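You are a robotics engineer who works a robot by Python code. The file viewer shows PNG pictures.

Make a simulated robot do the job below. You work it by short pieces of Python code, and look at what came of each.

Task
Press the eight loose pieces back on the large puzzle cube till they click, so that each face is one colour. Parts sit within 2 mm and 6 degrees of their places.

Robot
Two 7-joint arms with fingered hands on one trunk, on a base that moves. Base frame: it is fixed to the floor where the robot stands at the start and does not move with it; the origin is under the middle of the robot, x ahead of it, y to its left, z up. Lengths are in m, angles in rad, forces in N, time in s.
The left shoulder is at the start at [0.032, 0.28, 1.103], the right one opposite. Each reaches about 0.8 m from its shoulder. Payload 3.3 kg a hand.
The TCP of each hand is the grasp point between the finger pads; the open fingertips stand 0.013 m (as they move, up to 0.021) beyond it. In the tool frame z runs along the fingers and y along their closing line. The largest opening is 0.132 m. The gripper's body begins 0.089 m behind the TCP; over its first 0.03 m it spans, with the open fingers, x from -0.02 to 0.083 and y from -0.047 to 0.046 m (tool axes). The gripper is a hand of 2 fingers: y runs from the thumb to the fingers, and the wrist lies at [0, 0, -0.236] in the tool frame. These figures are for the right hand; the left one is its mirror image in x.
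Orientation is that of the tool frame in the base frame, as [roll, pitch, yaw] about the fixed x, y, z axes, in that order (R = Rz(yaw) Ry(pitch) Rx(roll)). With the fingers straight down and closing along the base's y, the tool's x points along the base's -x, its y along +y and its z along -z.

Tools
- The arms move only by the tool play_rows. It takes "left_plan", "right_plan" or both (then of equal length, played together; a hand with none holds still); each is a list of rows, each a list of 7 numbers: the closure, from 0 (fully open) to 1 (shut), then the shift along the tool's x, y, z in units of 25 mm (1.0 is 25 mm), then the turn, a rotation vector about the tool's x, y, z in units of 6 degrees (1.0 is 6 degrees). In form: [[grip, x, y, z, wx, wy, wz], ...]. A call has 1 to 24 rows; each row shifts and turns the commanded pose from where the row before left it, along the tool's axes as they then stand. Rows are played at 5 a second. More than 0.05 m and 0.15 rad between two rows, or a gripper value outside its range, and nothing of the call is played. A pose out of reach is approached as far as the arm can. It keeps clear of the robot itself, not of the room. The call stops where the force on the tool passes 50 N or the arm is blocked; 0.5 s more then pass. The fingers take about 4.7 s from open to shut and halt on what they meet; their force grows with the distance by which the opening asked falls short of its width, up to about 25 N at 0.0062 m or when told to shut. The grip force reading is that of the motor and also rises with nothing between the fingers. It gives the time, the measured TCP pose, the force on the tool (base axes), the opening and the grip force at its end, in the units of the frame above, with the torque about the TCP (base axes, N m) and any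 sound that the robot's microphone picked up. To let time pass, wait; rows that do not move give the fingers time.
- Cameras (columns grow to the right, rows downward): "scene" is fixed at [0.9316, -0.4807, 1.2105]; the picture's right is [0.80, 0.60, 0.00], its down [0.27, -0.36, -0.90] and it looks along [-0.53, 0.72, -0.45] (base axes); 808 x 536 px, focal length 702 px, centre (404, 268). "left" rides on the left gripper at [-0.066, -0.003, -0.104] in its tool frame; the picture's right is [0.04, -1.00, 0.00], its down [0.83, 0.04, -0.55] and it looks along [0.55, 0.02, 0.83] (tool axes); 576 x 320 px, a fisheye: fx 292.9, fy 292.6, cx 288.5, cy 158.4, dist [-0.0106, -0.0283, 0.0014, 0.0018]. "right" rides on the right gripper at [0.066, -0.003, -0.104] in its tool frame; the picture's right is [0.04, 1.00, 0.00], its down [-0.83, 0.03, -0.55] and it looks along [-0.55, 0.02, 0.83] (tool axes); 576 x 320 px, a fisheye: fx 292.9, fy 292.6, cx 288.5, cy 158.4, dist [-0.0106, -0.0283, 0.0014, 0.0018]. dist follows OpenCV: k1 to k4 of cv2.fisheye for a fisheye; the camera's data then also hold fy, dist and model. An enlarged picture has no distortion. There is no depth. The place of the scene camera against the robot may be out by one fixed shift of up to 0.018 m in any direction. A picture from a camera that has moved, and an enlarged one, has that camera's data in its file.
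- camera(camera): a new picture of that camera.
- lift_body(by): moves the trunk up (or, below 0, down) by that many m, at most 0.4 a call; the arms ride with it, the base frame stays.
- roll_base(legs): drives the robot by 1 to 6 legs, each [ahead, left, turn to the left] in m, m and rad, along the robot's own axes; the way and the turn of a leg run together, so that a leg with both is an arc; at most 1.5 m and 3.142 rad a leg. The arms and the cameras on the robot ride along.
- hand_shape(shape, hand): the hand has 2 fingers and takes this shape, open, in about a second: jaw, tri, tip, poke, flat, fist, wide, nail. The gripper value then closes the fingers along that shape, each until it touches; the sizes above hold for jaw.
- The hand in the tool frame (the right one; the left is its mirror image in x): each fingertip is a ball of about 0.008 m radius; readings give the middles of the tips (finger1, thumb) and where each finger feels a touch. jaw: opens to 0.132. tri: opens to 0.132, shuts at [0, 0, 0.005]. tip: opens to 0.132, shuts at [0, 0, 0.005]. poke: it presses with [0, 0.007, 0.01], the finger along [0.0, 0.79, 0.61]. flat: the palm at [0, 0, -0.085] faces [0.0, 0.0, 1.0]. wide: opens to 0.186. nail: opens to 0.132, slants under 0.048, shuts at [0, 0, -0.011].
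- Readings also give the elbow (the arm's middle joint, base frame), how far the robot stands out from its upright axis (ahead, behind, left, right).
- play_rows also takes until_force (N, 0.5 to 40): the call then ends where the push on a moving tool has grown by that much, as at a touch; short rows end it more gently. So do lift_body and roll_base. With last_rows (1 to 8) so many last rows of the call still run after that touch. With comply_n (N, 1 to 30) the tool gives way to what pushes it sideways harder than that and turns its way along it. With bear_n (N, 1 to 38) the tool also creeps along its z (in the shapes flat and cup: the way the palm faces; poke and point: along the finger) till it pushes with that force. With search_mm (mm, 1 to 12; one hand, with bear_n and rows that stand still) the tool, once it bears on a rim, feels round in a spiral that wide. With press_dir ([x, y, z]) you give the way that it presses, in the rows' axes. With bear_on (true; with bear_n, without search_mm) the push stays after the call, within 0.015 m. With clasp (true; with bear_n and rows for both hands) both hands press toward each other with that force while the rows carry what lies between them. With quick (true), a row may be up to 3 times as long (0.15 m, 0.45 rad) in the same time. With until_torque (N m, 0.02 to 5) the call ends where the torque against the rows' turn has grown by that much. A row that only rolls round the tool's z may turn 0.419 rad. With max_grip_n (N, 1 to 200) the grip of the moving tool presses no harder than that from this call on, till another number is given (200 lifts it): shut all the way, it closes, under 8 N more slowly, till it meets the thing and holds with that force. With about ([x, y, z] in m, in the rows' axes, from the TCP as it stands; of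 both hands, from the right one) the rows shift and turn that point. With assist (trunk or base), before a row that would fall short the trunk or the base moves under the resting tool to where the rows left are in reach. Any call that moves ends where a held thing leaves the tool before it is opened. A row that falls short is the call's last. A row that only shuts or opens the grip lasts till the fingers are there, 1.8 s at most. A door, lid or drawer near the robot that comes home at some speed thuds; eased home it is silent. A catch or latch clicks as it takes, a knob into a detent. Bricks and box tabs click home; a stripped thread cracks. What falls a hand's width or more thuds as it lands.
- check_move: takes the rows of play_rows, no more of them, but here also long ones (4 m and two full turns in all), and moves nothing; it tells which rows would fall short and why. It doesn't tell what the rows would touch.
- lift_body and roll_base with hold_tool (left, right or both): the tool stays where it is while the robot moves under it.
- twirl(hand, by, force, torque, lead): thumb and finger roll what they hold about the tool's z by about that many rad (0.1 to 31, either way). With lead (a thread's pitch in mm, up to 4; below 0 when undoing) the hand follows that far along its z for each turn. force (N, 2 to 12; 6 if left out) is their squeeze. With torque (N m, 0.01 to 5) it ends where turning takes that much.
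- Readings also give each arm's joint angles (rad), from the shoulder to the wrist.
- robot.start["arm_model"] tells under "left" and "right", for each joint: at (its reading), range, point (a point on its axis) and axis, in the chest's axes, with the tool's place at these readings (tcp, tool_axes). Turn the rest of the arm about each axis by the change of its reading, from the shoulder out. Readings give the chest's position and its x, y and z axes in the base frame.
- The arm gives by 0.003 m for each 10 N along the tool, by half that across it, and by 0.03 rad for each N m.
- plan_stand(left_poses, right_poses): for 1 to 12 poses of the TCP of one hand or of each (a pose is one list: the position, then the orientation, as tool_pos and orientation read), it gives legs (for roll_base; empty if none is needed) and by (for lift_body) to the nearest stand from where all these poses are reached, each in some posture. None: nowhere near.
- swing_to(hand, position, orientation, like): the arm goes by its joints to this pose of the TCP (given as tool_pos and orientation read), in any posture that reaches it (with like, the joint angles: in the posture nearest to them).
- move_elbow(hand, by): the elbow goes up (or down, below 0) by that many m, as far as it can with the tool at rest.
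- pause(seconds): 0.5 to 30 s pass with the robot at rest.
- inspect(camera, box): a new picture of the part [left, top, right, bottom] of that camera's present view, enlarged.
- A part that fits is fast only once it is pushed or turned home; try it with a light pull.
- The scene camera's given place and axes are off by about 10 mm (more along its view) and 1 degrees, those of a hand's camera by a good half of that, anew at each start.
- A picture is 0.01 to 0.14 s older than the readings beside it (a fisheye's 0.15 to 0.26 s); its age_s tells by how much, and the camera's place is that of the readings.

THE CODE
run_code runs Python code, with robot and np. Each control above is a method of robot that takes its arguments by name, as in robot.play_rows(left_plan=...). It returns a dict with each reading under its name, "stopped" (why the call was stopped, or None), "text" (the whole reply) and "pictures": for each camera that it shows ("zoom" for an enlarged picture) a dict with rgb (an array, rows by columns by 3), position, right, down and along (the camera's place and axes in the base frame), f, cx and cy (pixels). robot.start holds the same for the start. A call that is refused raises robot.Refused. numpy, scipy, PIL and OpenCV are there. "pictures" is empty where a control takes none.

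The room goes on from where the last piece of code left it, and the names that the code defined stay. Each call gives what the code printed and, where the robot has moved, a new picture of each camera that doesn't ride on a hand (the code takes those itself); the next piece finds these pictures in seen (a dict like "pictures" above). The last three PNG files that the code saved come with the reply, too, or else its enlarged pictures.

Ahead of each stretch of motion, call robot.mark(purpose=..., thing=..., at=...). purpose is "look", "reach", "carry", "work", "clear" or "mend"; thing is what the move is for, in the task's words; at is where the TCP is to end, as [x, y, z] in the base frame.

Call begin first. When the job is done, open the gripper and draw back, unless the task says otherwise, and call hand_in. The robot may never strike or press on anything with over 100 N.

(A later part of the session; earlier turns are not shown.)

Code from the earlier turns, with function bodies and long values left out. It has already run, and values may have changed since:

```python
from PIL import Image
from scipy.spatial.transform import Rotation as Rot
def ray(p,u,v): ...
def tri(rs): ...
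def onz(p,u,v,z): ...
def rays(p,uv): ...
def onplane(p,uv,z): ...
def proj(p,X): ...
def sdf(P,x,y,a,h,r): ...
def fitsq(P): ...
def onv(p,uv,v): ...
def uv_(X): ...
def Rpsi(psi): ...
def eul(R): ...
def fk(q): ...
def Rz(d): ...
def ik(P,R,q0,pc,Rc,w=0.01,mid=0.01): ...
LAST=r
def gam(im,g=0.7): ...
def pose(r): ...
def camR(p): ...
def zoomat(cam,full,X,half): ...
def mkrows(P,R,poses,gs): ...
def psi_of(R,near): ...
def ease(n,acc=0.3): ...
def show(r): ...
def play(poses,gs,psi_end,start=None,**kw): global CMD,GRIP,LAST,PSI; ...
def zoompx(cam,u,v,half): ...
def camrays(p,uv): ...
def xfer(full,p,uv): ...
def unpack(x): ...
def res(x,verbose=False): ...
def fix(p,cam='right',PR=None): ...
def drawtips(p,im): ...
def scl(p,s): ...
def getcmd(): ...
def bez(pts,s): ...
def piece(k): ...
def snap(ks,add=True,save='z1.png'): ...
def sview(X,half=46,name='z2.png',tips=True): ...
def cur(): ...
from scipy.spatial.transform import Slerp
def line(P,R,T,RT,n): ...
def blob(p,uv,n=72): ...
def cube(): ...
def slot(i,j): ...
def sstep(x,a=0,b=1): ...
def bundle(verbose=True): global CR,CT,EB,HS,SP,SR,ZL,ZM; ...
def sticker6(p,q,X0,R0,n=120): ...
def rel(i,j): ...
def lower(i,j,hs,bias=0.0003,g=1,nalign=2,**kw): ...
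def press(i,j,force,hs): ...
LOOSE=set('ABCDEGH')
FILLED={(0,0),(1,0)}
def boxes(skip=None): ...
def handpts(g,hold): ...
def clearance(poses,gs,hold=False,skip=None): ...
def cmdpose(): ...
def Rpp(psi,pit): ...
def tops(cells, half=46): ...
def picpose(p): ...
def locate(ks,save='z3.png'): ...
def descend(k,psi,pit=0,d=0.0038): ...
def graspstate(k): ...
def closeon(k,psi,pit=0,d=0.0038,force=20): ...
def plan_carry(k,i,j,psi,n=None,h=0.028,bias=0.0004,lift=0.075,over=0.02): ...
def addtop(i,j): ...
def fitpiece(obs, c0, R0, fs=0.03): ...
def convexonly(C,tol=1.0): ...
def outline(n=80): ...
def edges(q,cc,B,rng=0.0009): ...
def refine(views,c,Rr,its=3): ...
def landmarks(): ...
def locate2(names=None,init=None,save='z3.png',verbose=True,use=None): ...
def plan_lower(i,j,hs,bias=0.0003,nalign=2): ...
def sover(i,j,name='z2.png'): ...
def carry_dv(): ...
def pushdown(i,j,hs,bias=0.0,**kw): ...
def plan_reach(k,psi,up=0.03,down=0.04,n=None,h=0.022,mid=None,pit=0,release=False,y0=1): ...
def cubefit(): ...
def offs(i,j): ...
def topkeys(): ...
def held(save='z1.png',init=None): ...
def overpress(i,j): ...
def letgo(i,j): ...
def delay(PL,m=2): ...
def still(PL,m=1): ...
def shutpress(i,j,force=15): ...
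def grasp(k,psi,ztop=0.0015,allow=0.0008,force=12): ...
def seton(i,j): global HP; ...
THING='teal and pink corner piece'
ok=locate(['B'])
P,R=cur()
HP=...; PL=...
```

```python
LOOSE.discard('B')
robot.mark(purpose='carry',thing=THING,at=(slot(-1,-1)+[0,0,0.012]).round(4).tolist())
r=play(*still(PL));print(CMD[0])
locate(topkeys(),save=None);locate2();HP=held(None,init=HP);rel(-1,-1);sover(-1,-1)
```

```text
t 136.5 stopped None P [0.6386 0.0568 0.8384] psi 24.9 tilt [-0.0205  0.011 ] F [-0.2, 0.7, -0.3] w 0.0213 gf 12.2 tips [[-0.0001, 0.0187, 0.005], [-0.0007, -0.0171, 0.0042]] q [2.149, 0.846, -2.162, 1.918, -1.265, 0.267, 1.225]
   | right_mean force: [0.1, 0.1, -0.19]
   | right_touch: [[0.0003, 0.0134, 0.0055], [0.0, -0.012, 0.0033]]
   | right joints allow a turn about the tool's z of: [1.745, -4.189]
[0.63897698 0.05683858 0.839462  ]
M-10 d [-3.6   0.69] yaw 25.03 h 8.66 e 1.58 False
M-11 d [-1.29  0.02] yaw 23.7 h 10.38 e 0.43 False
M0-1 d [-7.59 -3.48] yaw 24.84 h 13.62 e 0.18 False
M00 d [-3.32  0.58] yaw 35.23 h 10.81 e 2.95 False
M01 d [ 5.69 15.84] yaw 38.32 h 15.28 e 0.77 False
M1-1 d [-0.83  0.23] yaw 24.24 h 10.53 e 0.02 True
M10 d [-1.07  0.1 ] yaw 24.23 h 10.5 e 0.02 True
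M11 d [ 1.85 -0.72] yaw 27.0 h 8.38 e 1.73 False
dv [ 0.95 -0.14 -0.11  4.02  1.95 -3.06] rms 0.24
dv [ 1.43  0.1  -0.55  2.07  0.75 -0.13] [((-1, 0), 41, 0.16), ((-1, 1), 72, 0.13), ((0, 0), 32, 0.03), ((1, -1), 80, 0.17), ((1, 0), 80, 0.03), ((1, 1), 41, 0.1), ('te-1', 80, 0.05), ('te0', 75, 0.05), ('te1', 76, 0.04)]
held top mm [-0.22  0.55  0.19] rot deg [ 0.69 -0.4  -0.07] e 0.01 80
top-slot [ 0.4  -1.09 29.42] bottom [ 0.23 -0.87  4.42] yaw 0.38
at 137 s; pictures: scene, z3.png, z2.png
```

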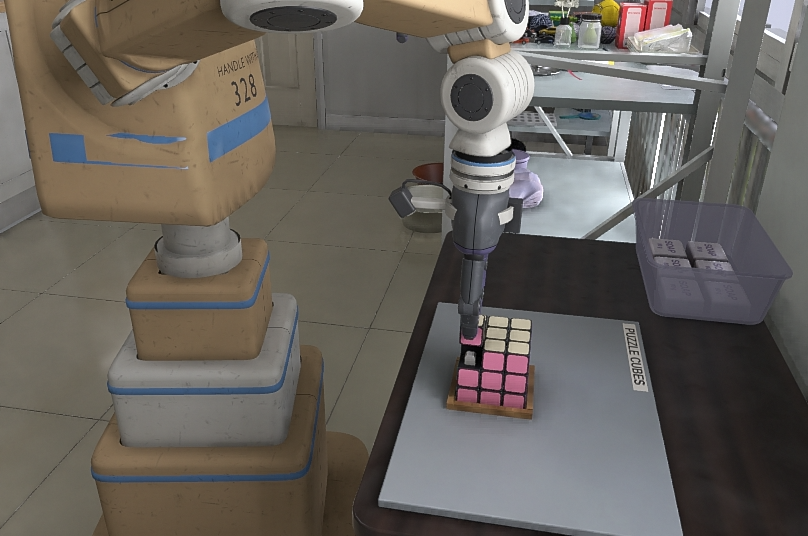

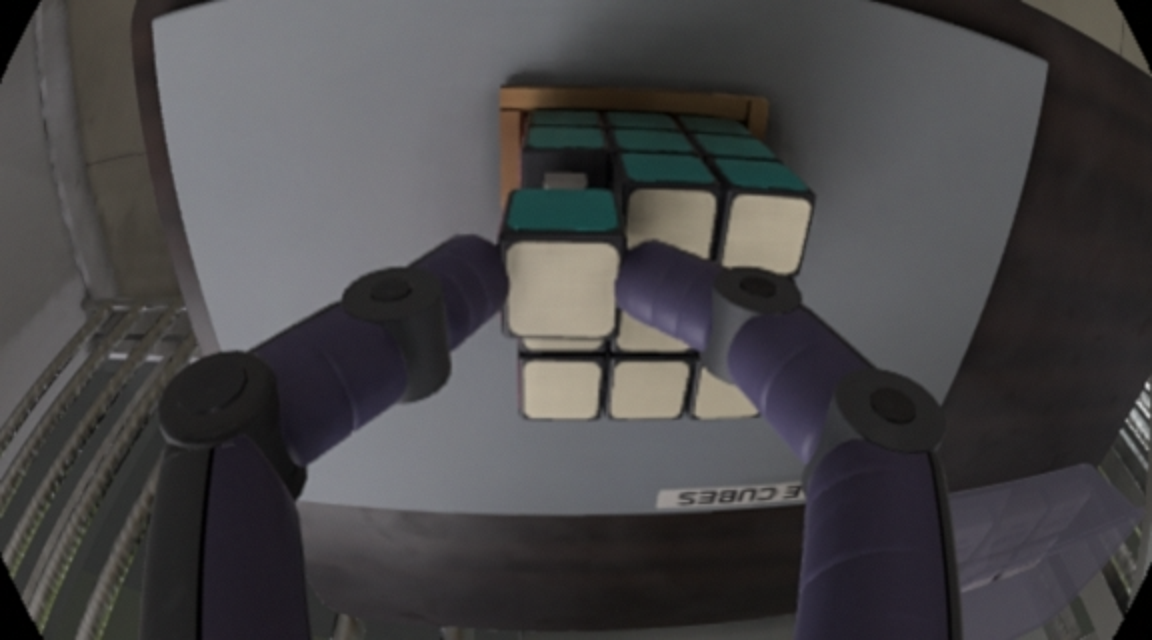

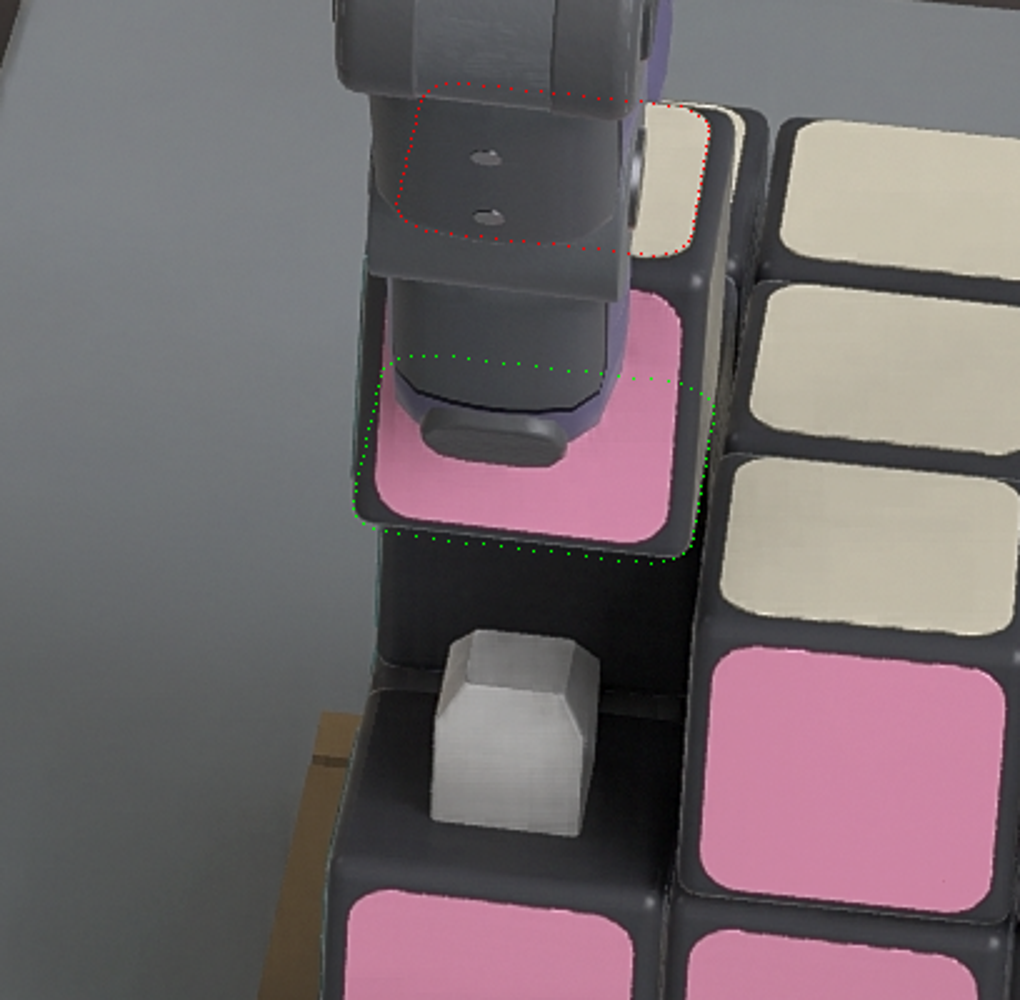

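```python
print(seton(-1,-1))
```

```text
top-slot [ 0.4  -1.09 29.42] bottom [ 0.23 -0.87  4.42] yaw 0.38
t 138.3 stopped stopped in row 6 (right hand): the force on the tool changed by as much as was asked; the commanded pose now lies on the row's line, as far along as the tool got P [0.6392 0.0565 0.8293] psi 24.38 tilt [-0.0157  0.0056] F [-0.2, -0.2, -0.4] w 0.0216 gf 12.1 tips [[0.0003, 0.0184, 0.0041], [-0.0007, -0.0171, 0.0042]] q [2.122, 0.845, -2.162, 1.923, -1.255, 0.241, 1.241]
   | right_touch: [[-0.0002, 0.0128, 0.0037], [0.0001, -0.0126, 0.0037]]
   | right joints allow a turn about the tool's z of: [1.745, -4.189]
   | stopped in row 6 (right hand): the force on the tool changed by as much as was asked; the commanded pose now lies on the row's line, as far along as the tool got
dv [-0.15 -0.3  -1.51  0.62  1.94  2.32] [((-1, 0), 30, 0.17), ((-1, 1), 56, 0.11), ((0, -1), 43, 0.14), ((0, 0), 42, 0.04), ((1, -1), 80, 0.12), ((1, 0), 80, 0.04), ((1, 1), 54, 0.15), ('te-1', 80, 0.05), ('te0', 78, 0.03), ('te1', 80, 0.05)]
held top mm [-0.17  0.35  0.03] rot deg [-0.11 -1.05 -0.07] e 0.01 80
top-slot [-0.83 -1.52 19.5 ] bottom [-0.71 -1.14 -5.5 ] yaw -0.01
False
at 138 s; pictures: scene, z1.png
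```

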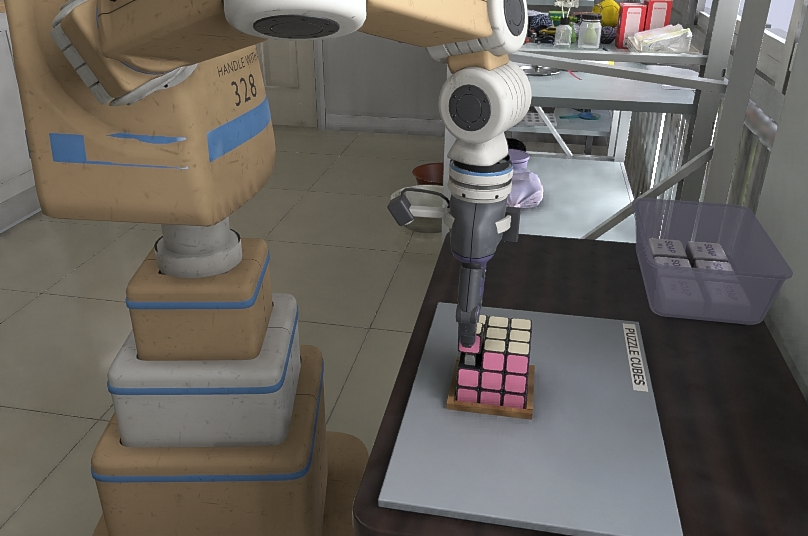

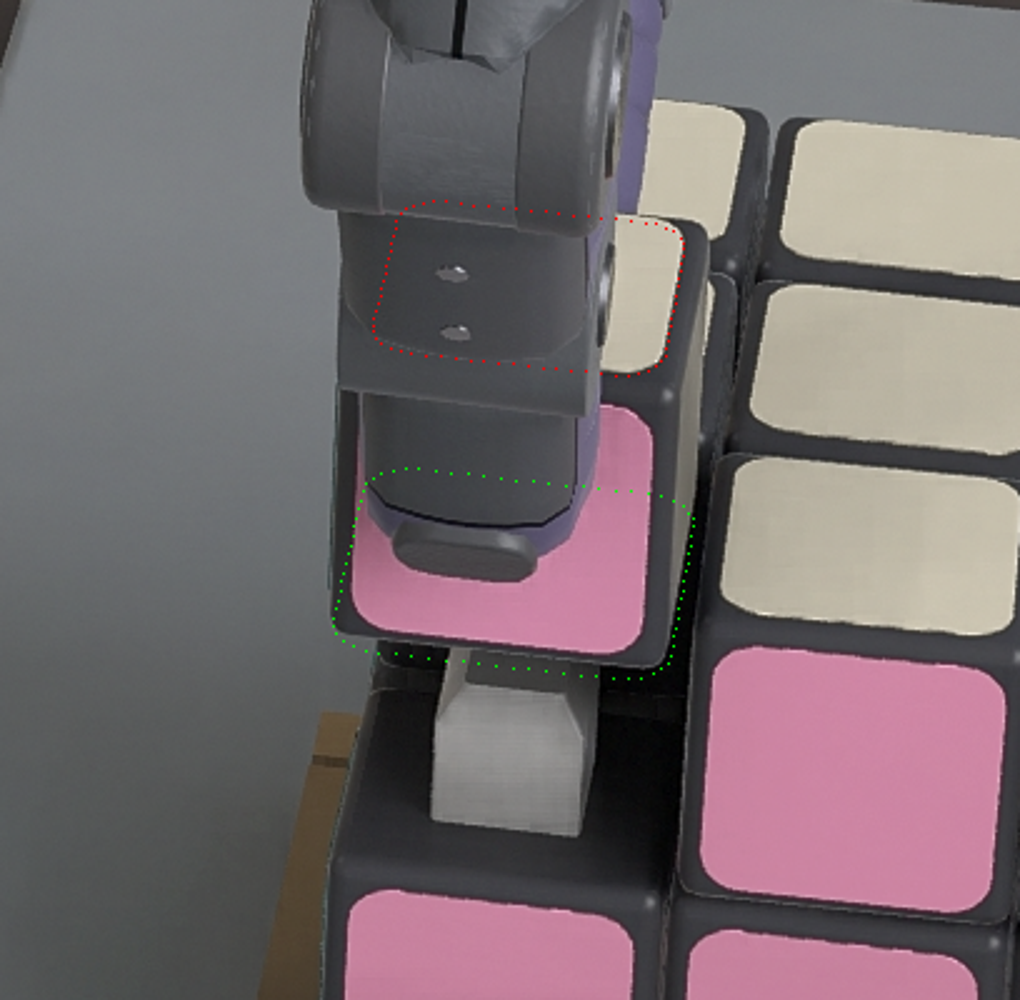

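```python
i,j=-1,-1
r=play(*plan_lower(i,j,[17,14.8,14.8,14.8],bias=0.0005,nalign=1),until_force=6)
locate2(init=CMD if not r['stopped'] else carry_dv(),save=None);HP=held(None,init=HP);o=offs(i,j);sover(i,j,'z1.png')
if not r['stopped'] and np.abs(o).max()<0.0025:
    hf=max(11,11.6-HP[0][2]*1e3)
    play(*plan_lower(i,j,[13.6,hf,hf,hf],bias=0.0002,nalign=1))
    locate2(init=CMD,save=None);HP=held(None,init=HP);o=offs(i,j);sover(i,j,'z1.png')
    if np.abs(o).max()<0.001:letgo(i,j);print('let go')
```

```text
t 139.2 stopped None P [0.6383 0.0572 0.8238] psi 24.33 tilt [-0.0129 -0.0152] F [0.7, 0.9, 0.1] w 0.0216 gf 12.4 tips [[0.0003, 0.0184, 0.0041], [-0.0007, -0.0171, 0.0042]] q [2.105, 0.82, -2.166, 1.908, -1.257, 0.236, 1.248]
   | right_mean force: [-0.21, 0.0, -0.06]
   | right_touch: [[-0.0006, 0.0128, 0.0039], [0.0, -0.0122, 0.004]]
   | right joints allow a turn about the tool's z of: [1.745, -4.189]
dv [ 1.19  0.08 -0.92  2.45  3.74  2.37] [((-1, 0), 33, 0.15), ((-1, 1), 55, 0.13), ((0, -1), 50, 0.11), ((0, 0), 48, 0.01), ((1, -1), 80, 0.15), ((1, 0), 80, 0.05), ((1, 1), 58, 0.11), ('te-1', 80, 0.07), ('te0', 80, 0.05), ('te1', 76, 0.06)]
held top mm [-0.17  0.35  0.03] rot deg [-0.08 -1.05 -0.06] e 0.01 80
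top-slot [ 0.02 -0.72 14.59] bottom [ -0.03  -0.8  -10.41] yaw -0.05
t 140.1 stopped None P [0.6377 0.0578 0.8209] psi 24.33 tilt [-0.0129 -0.0152] F [-0.1, 0.9, -1.0] w 0.0216 gf 11.6 tips [[0.0003, 0.0184, 0.0041], [-0.0007, -0.0171, 0.0042]] q [2.098, 0.82, -2.166, 1.909, -1.251, 0.229, 1.251]
   | right_mean force: [-0.07, 0.13, -0.14]
   | right_touch: [[0.0006, 0.0132, 0.0039], [0.0002, -0.0122, 0.0044]]
   | right joints allow a turn about the tool's z of: [1.745, -4.189]
dv [ 0.95 -0.11 -0.45  1.98  3.18  1.53] [((-1, 1), 50, 0.14), ((0, -1), 54, 0.11), ((0, 0), 55, 0.02), ((1, -1), 80, 0.13), ((1, 0), 80, 0.06), ((1, 1), 62, 0.12), ('te-1', 80, 0.07), ('te0', 80, 0.05), ('te1', 77, 0.03)]
held top mm [-0.17  0.35  0.04] rot deg [-0.09 -1.06 -0.06] e 0.012 80
top-slot [-0.57  0.01 12.16] bottom [ -0.61  -0.09 -12.84] yaw -0.09
t 141.7 stopped None P [0.6365 0.0583 0.8274] psi 24.21 tilt [-0.0123 -0.0117] F [0.5, -0.4, -0.2] w 0.0314 gf 0.1 tips [[0.0002, 0.0232, 0.0043], [0.0004, -0.0244, 0.0051]] q [2.114, 0.822, -2.159, 1.915, -1.265, 0.241, 1.255]
   | right joints allow a turn about the tool's z of: [1.745, -4.189]
dv [ 1.48 -1.05 -1.68  0.27  1.08  3.56] [((-1, 0), 51, 0.08), ((-1, 1), 45, 0.14), ((0, -1), 80, 0.1), ((0, 0), 62, 0.04), ((1, -1), 80, 0.14), ((1, 0), 80, 0.04), ((1, 1), 70, 0.12), ('te-1', 80, 0.08), ('te0', 80, 0.06), ('te1', 75, 0.06)]
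let go
at 142 s; pictures: scene, z1.png, z2.png, z3.png
```

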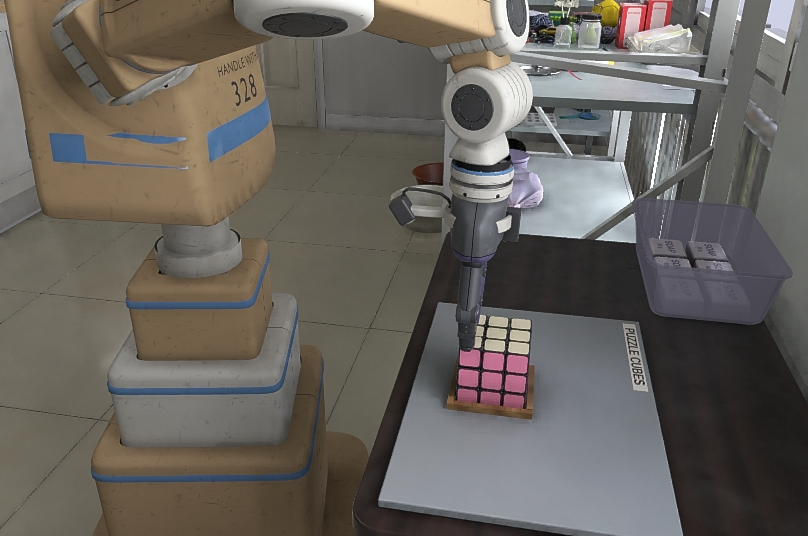

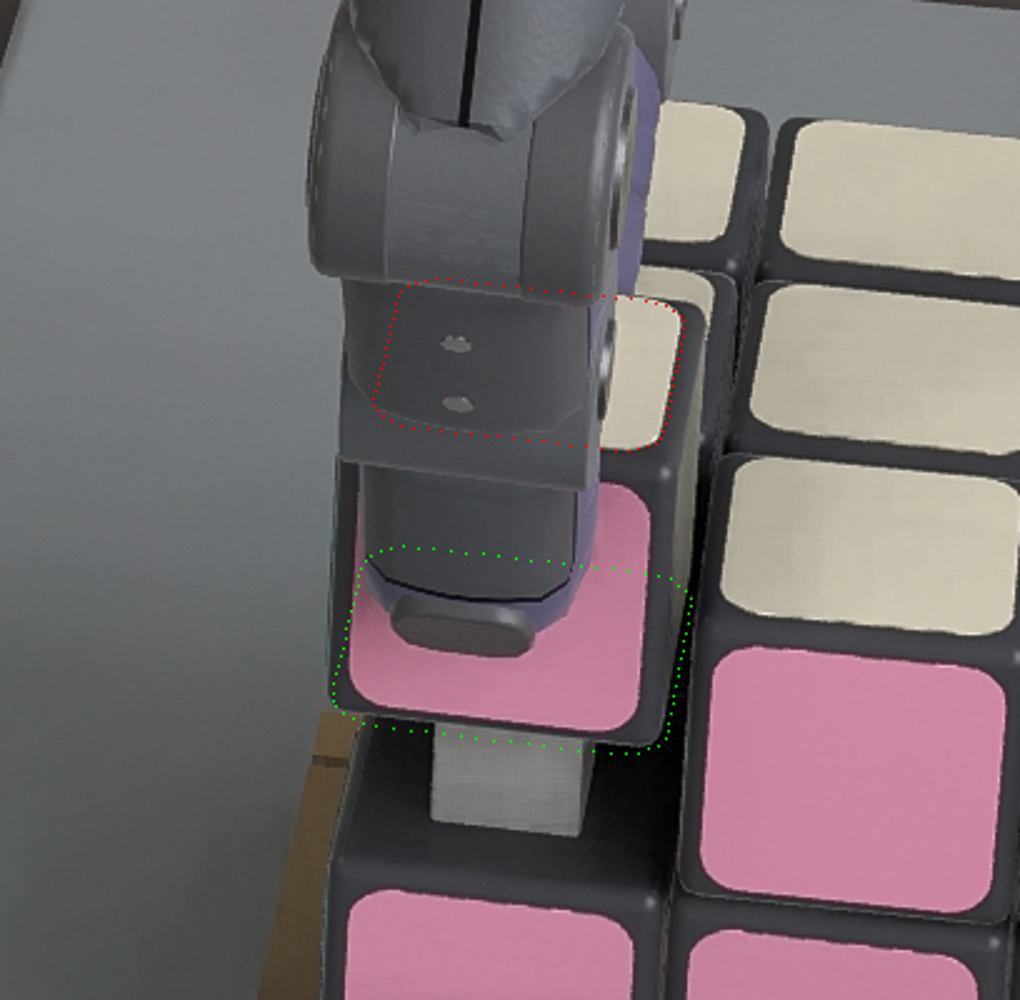

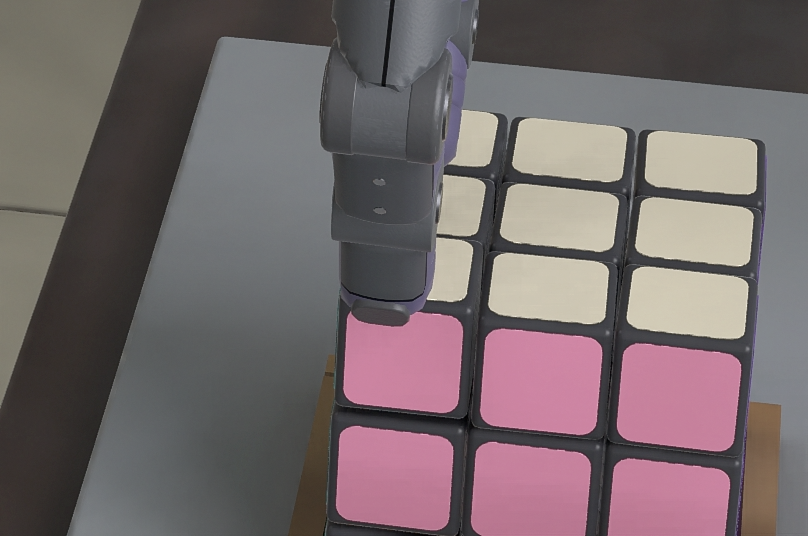

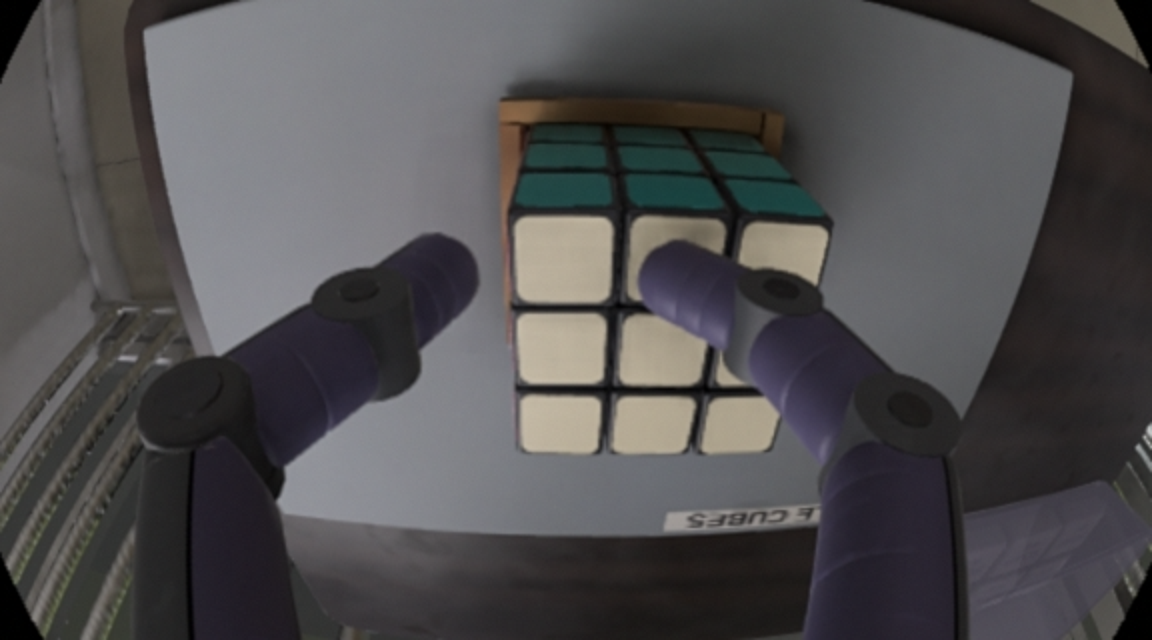

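```python
r=shutpress(-1,-1);_=sview(slot(-1,-1),tips=False)
FILLED.add((-1,-1))
M,U,V,a=cube();P,R=getcmd()[0],pose(LAST)[1]
T=M-0.06*U+0.10*V+[0,0,0.16];n=16;s=ease(n)
pts=bez([P,P+[0,0,0.07],T],s);sl=Slerp([0,1],Rot.from_matrix([R,Rpsi(20)]))
poses=[(p,sl(min(1,x)).as_matrix()) for p,x in zip(pts,s)];gs=np.r_[1,1,np.linspace(0.93,0,n-2)]
PL=(poses,gs,20,(P,R));print(clearance(poses,gs));print(robot.check_move(right_plan=mkrows(P,R,poses,gs))['text'],T)
```

```text
t 145.4 stopped stopped in row 9 (right hand): the force on the tool changed by as much as was asked; the commanded pose now lies on the row's line, as far along as the tool got P [0.6379 0.0584 0.8207] psi 24.27 tilt [-0.0127 -0.0108] F [0.4, -1.3, 3.3] w 0.0 gf 11.5 tips [[0.0001, 0.0066, 0.0046], [-0.0003, -0.0029, 0.0041]] q [2.091, 0.82, -2.159, 1.906, -1.255, 0.223, 1.25]
   | right joints allow a turn about the tool's z of: [1.745, -4.189]
   | heard: snap
   | stopped in row 9 (right hand): the force on the tool changed by as much as was asked; the commanded pose now lies on the row's line, as far along as the tool got
[(1, (-1, -1)), (7, (-1, -1)), (17, (-1, 0)), (31, (-1, 0)), (46, (-1, 0)), (60, (-1, 1)), (73, (-1, 1)), (85, (-1, -1)), (97, (-1, 0)), (108, (-1, 0)), (119, (-1, 0)), (129, (-1, 1)), (137, (-1, 1)), (143, (-1, 1)), (147, (-1, 1)), (149, (-1, 1))]
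every row is in reach
right fingertips at the last pose, as now bent (base frame): [[0.553, 0.164, 0.964], [0.556, 0.153, 0.965]] [0.55511975 0.15736767 0.96865713]
at 145 s; pictures: scene, z2.png
```

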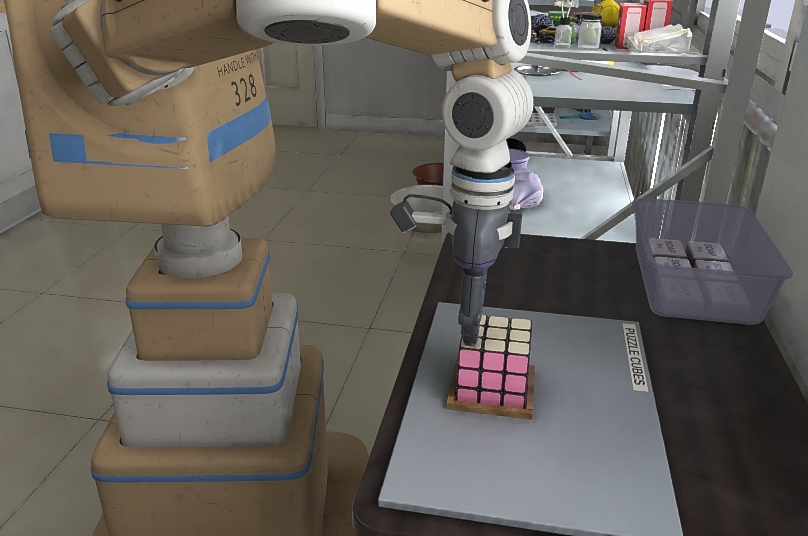

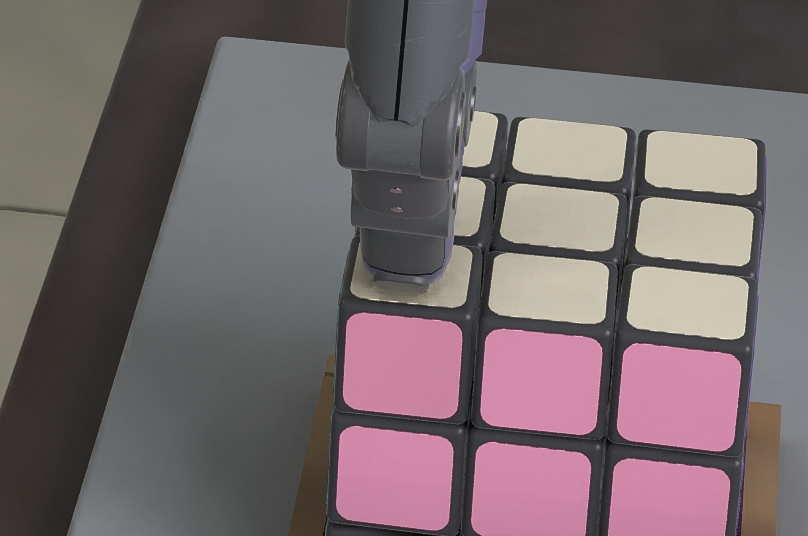

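```python
robot.mark(purpose='clear',thing='large puzzle cube',at=T.round(3).tolist())
r=play(*PL)
cubefit();tops(sorted(FILLED))
full=robot.camera(camera='right')['pictures']['right'];u,v=proj(fix(full),cube()[0]-[0,0,0.03])[0]
p=zoompx('right',u,v,75);Image.fromarray(gam(p['rgb'],0.75)).resize((900,900),Image.BICUBIC).save('z1.png')
p=zoompx('scene',500,365,56);Image.fromarray(gam(p['rgb'],0.8)).resize((1212,804),Image.BICUBIC).save('z2.png')
```

```text
t 149.0 stopped None P [0.5538 0.1573 0.9695] psi 20.14 tilt [0.0016 0.0044] F [-0.4, 0.0, -0.1] w 0.1317 gf 0.0 tips [[0.0007, 0.0746, 0.0055], [0.0005, -0.075, 0.005]] q [2.459, 0.449, -2.054, 1.909, -1.244, 0.658, 1.686]
   | right joints allow a turn about the tool's z of: [1.396, -4.712]
cube shift [ 0.01  0.06 -0.01] [((-1, -1), 80, 0.12), ((-1, 0), 80, 0.06), ((-1, 1), 80, 0.07), ((0, -1), 80, 0.09), ((0, 0), 80, 0.14), ((0, 1), 80, 0.08), ((1, -1), 80, 0.09), ((1, 0), 80, 0.04), ((1, 1), 80, 0.14), ('pi-1', 80, 0.03), ('pi0', 80, 0.04), ('pi1', 80, 0.03)]
(-1, -1) du -0.06 dv 0.18 (or dz 0.12) yaw 0.93 h 10.61 e 0.08
(-1, 0) du -0.02 dv -0.13 (or dz -0.08) yaw 0.17 h 10.60 e 0.07
(-1, 1) du 0.00 dv 0.13 (or dz 0.08) yaw -0.11 h 10.57 e 0.08
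(0, -1) du -0.03 dv -0.10 (or dz -0.06) yaw 1.32 h 10.61 e 0.08
(0, 0) du 0.01 dv -0.26 (or dz -0.16) yaw -0.15 h 10.61 e 0.08
(0, 1) du 0.04 dv -0.18 (or dz -0.10) yaw 0.24 h 10.58 e 0.08
(1, -1) du -0.02 dv 0.25 (or dz 0.16) yaw -0.39 h 10.61 e 0.08
(1, 0) du 0.02 dv -0.07 (or dz -0.04) yaw -0.51 h 10.60 e 0.08
(1, 1) du 0.04 dv 0.20 (or dz 0.12) yaw 1.38 h 10.57 e 0.08
at 149 s; pictures: scene, z1.png, z2.png
```

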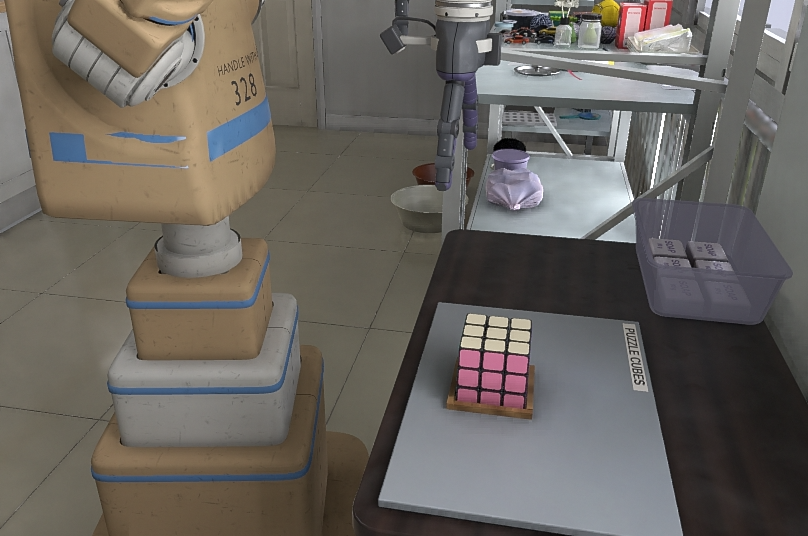

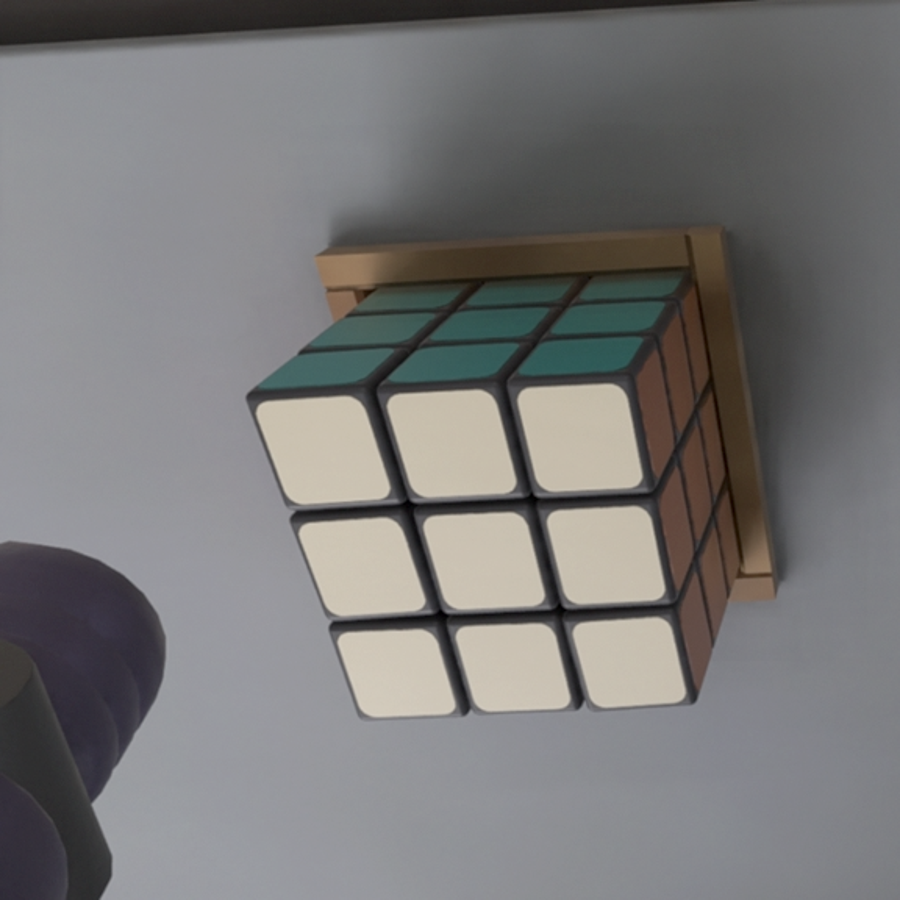

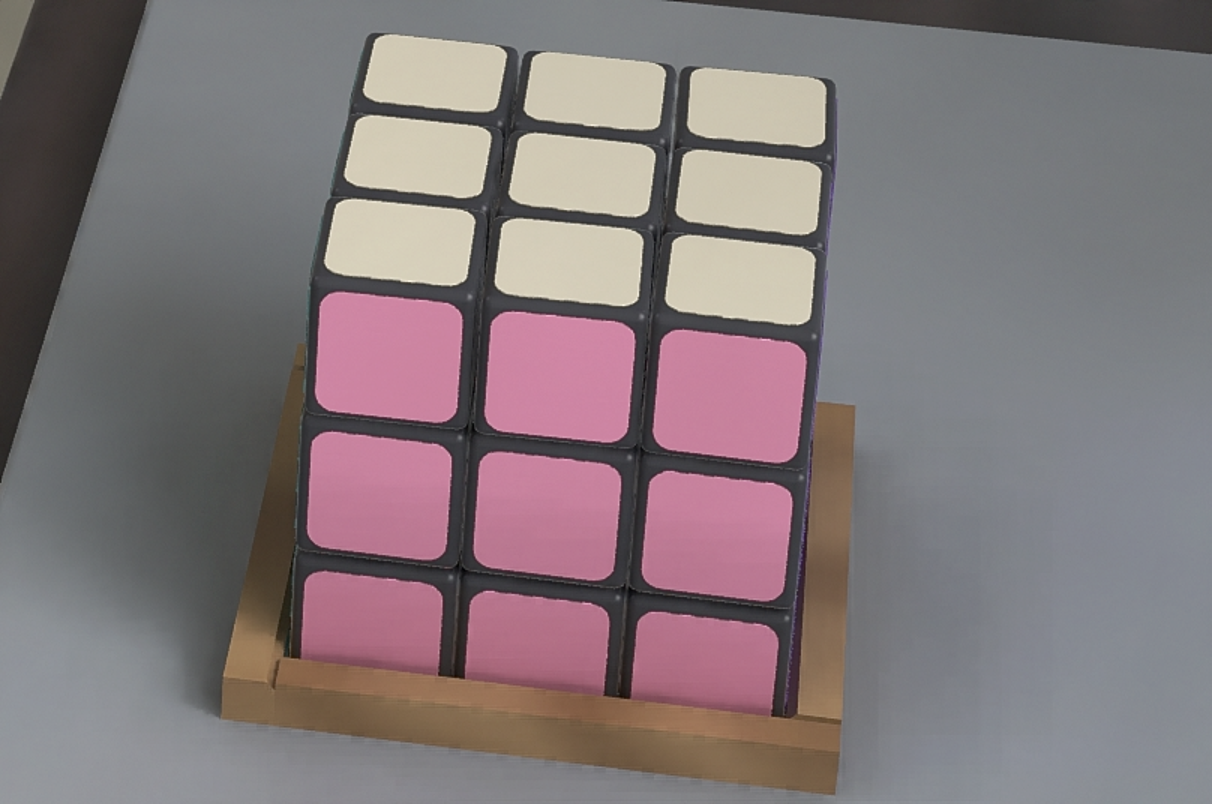

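Request:
hand_in()

```text
Handed in.
```

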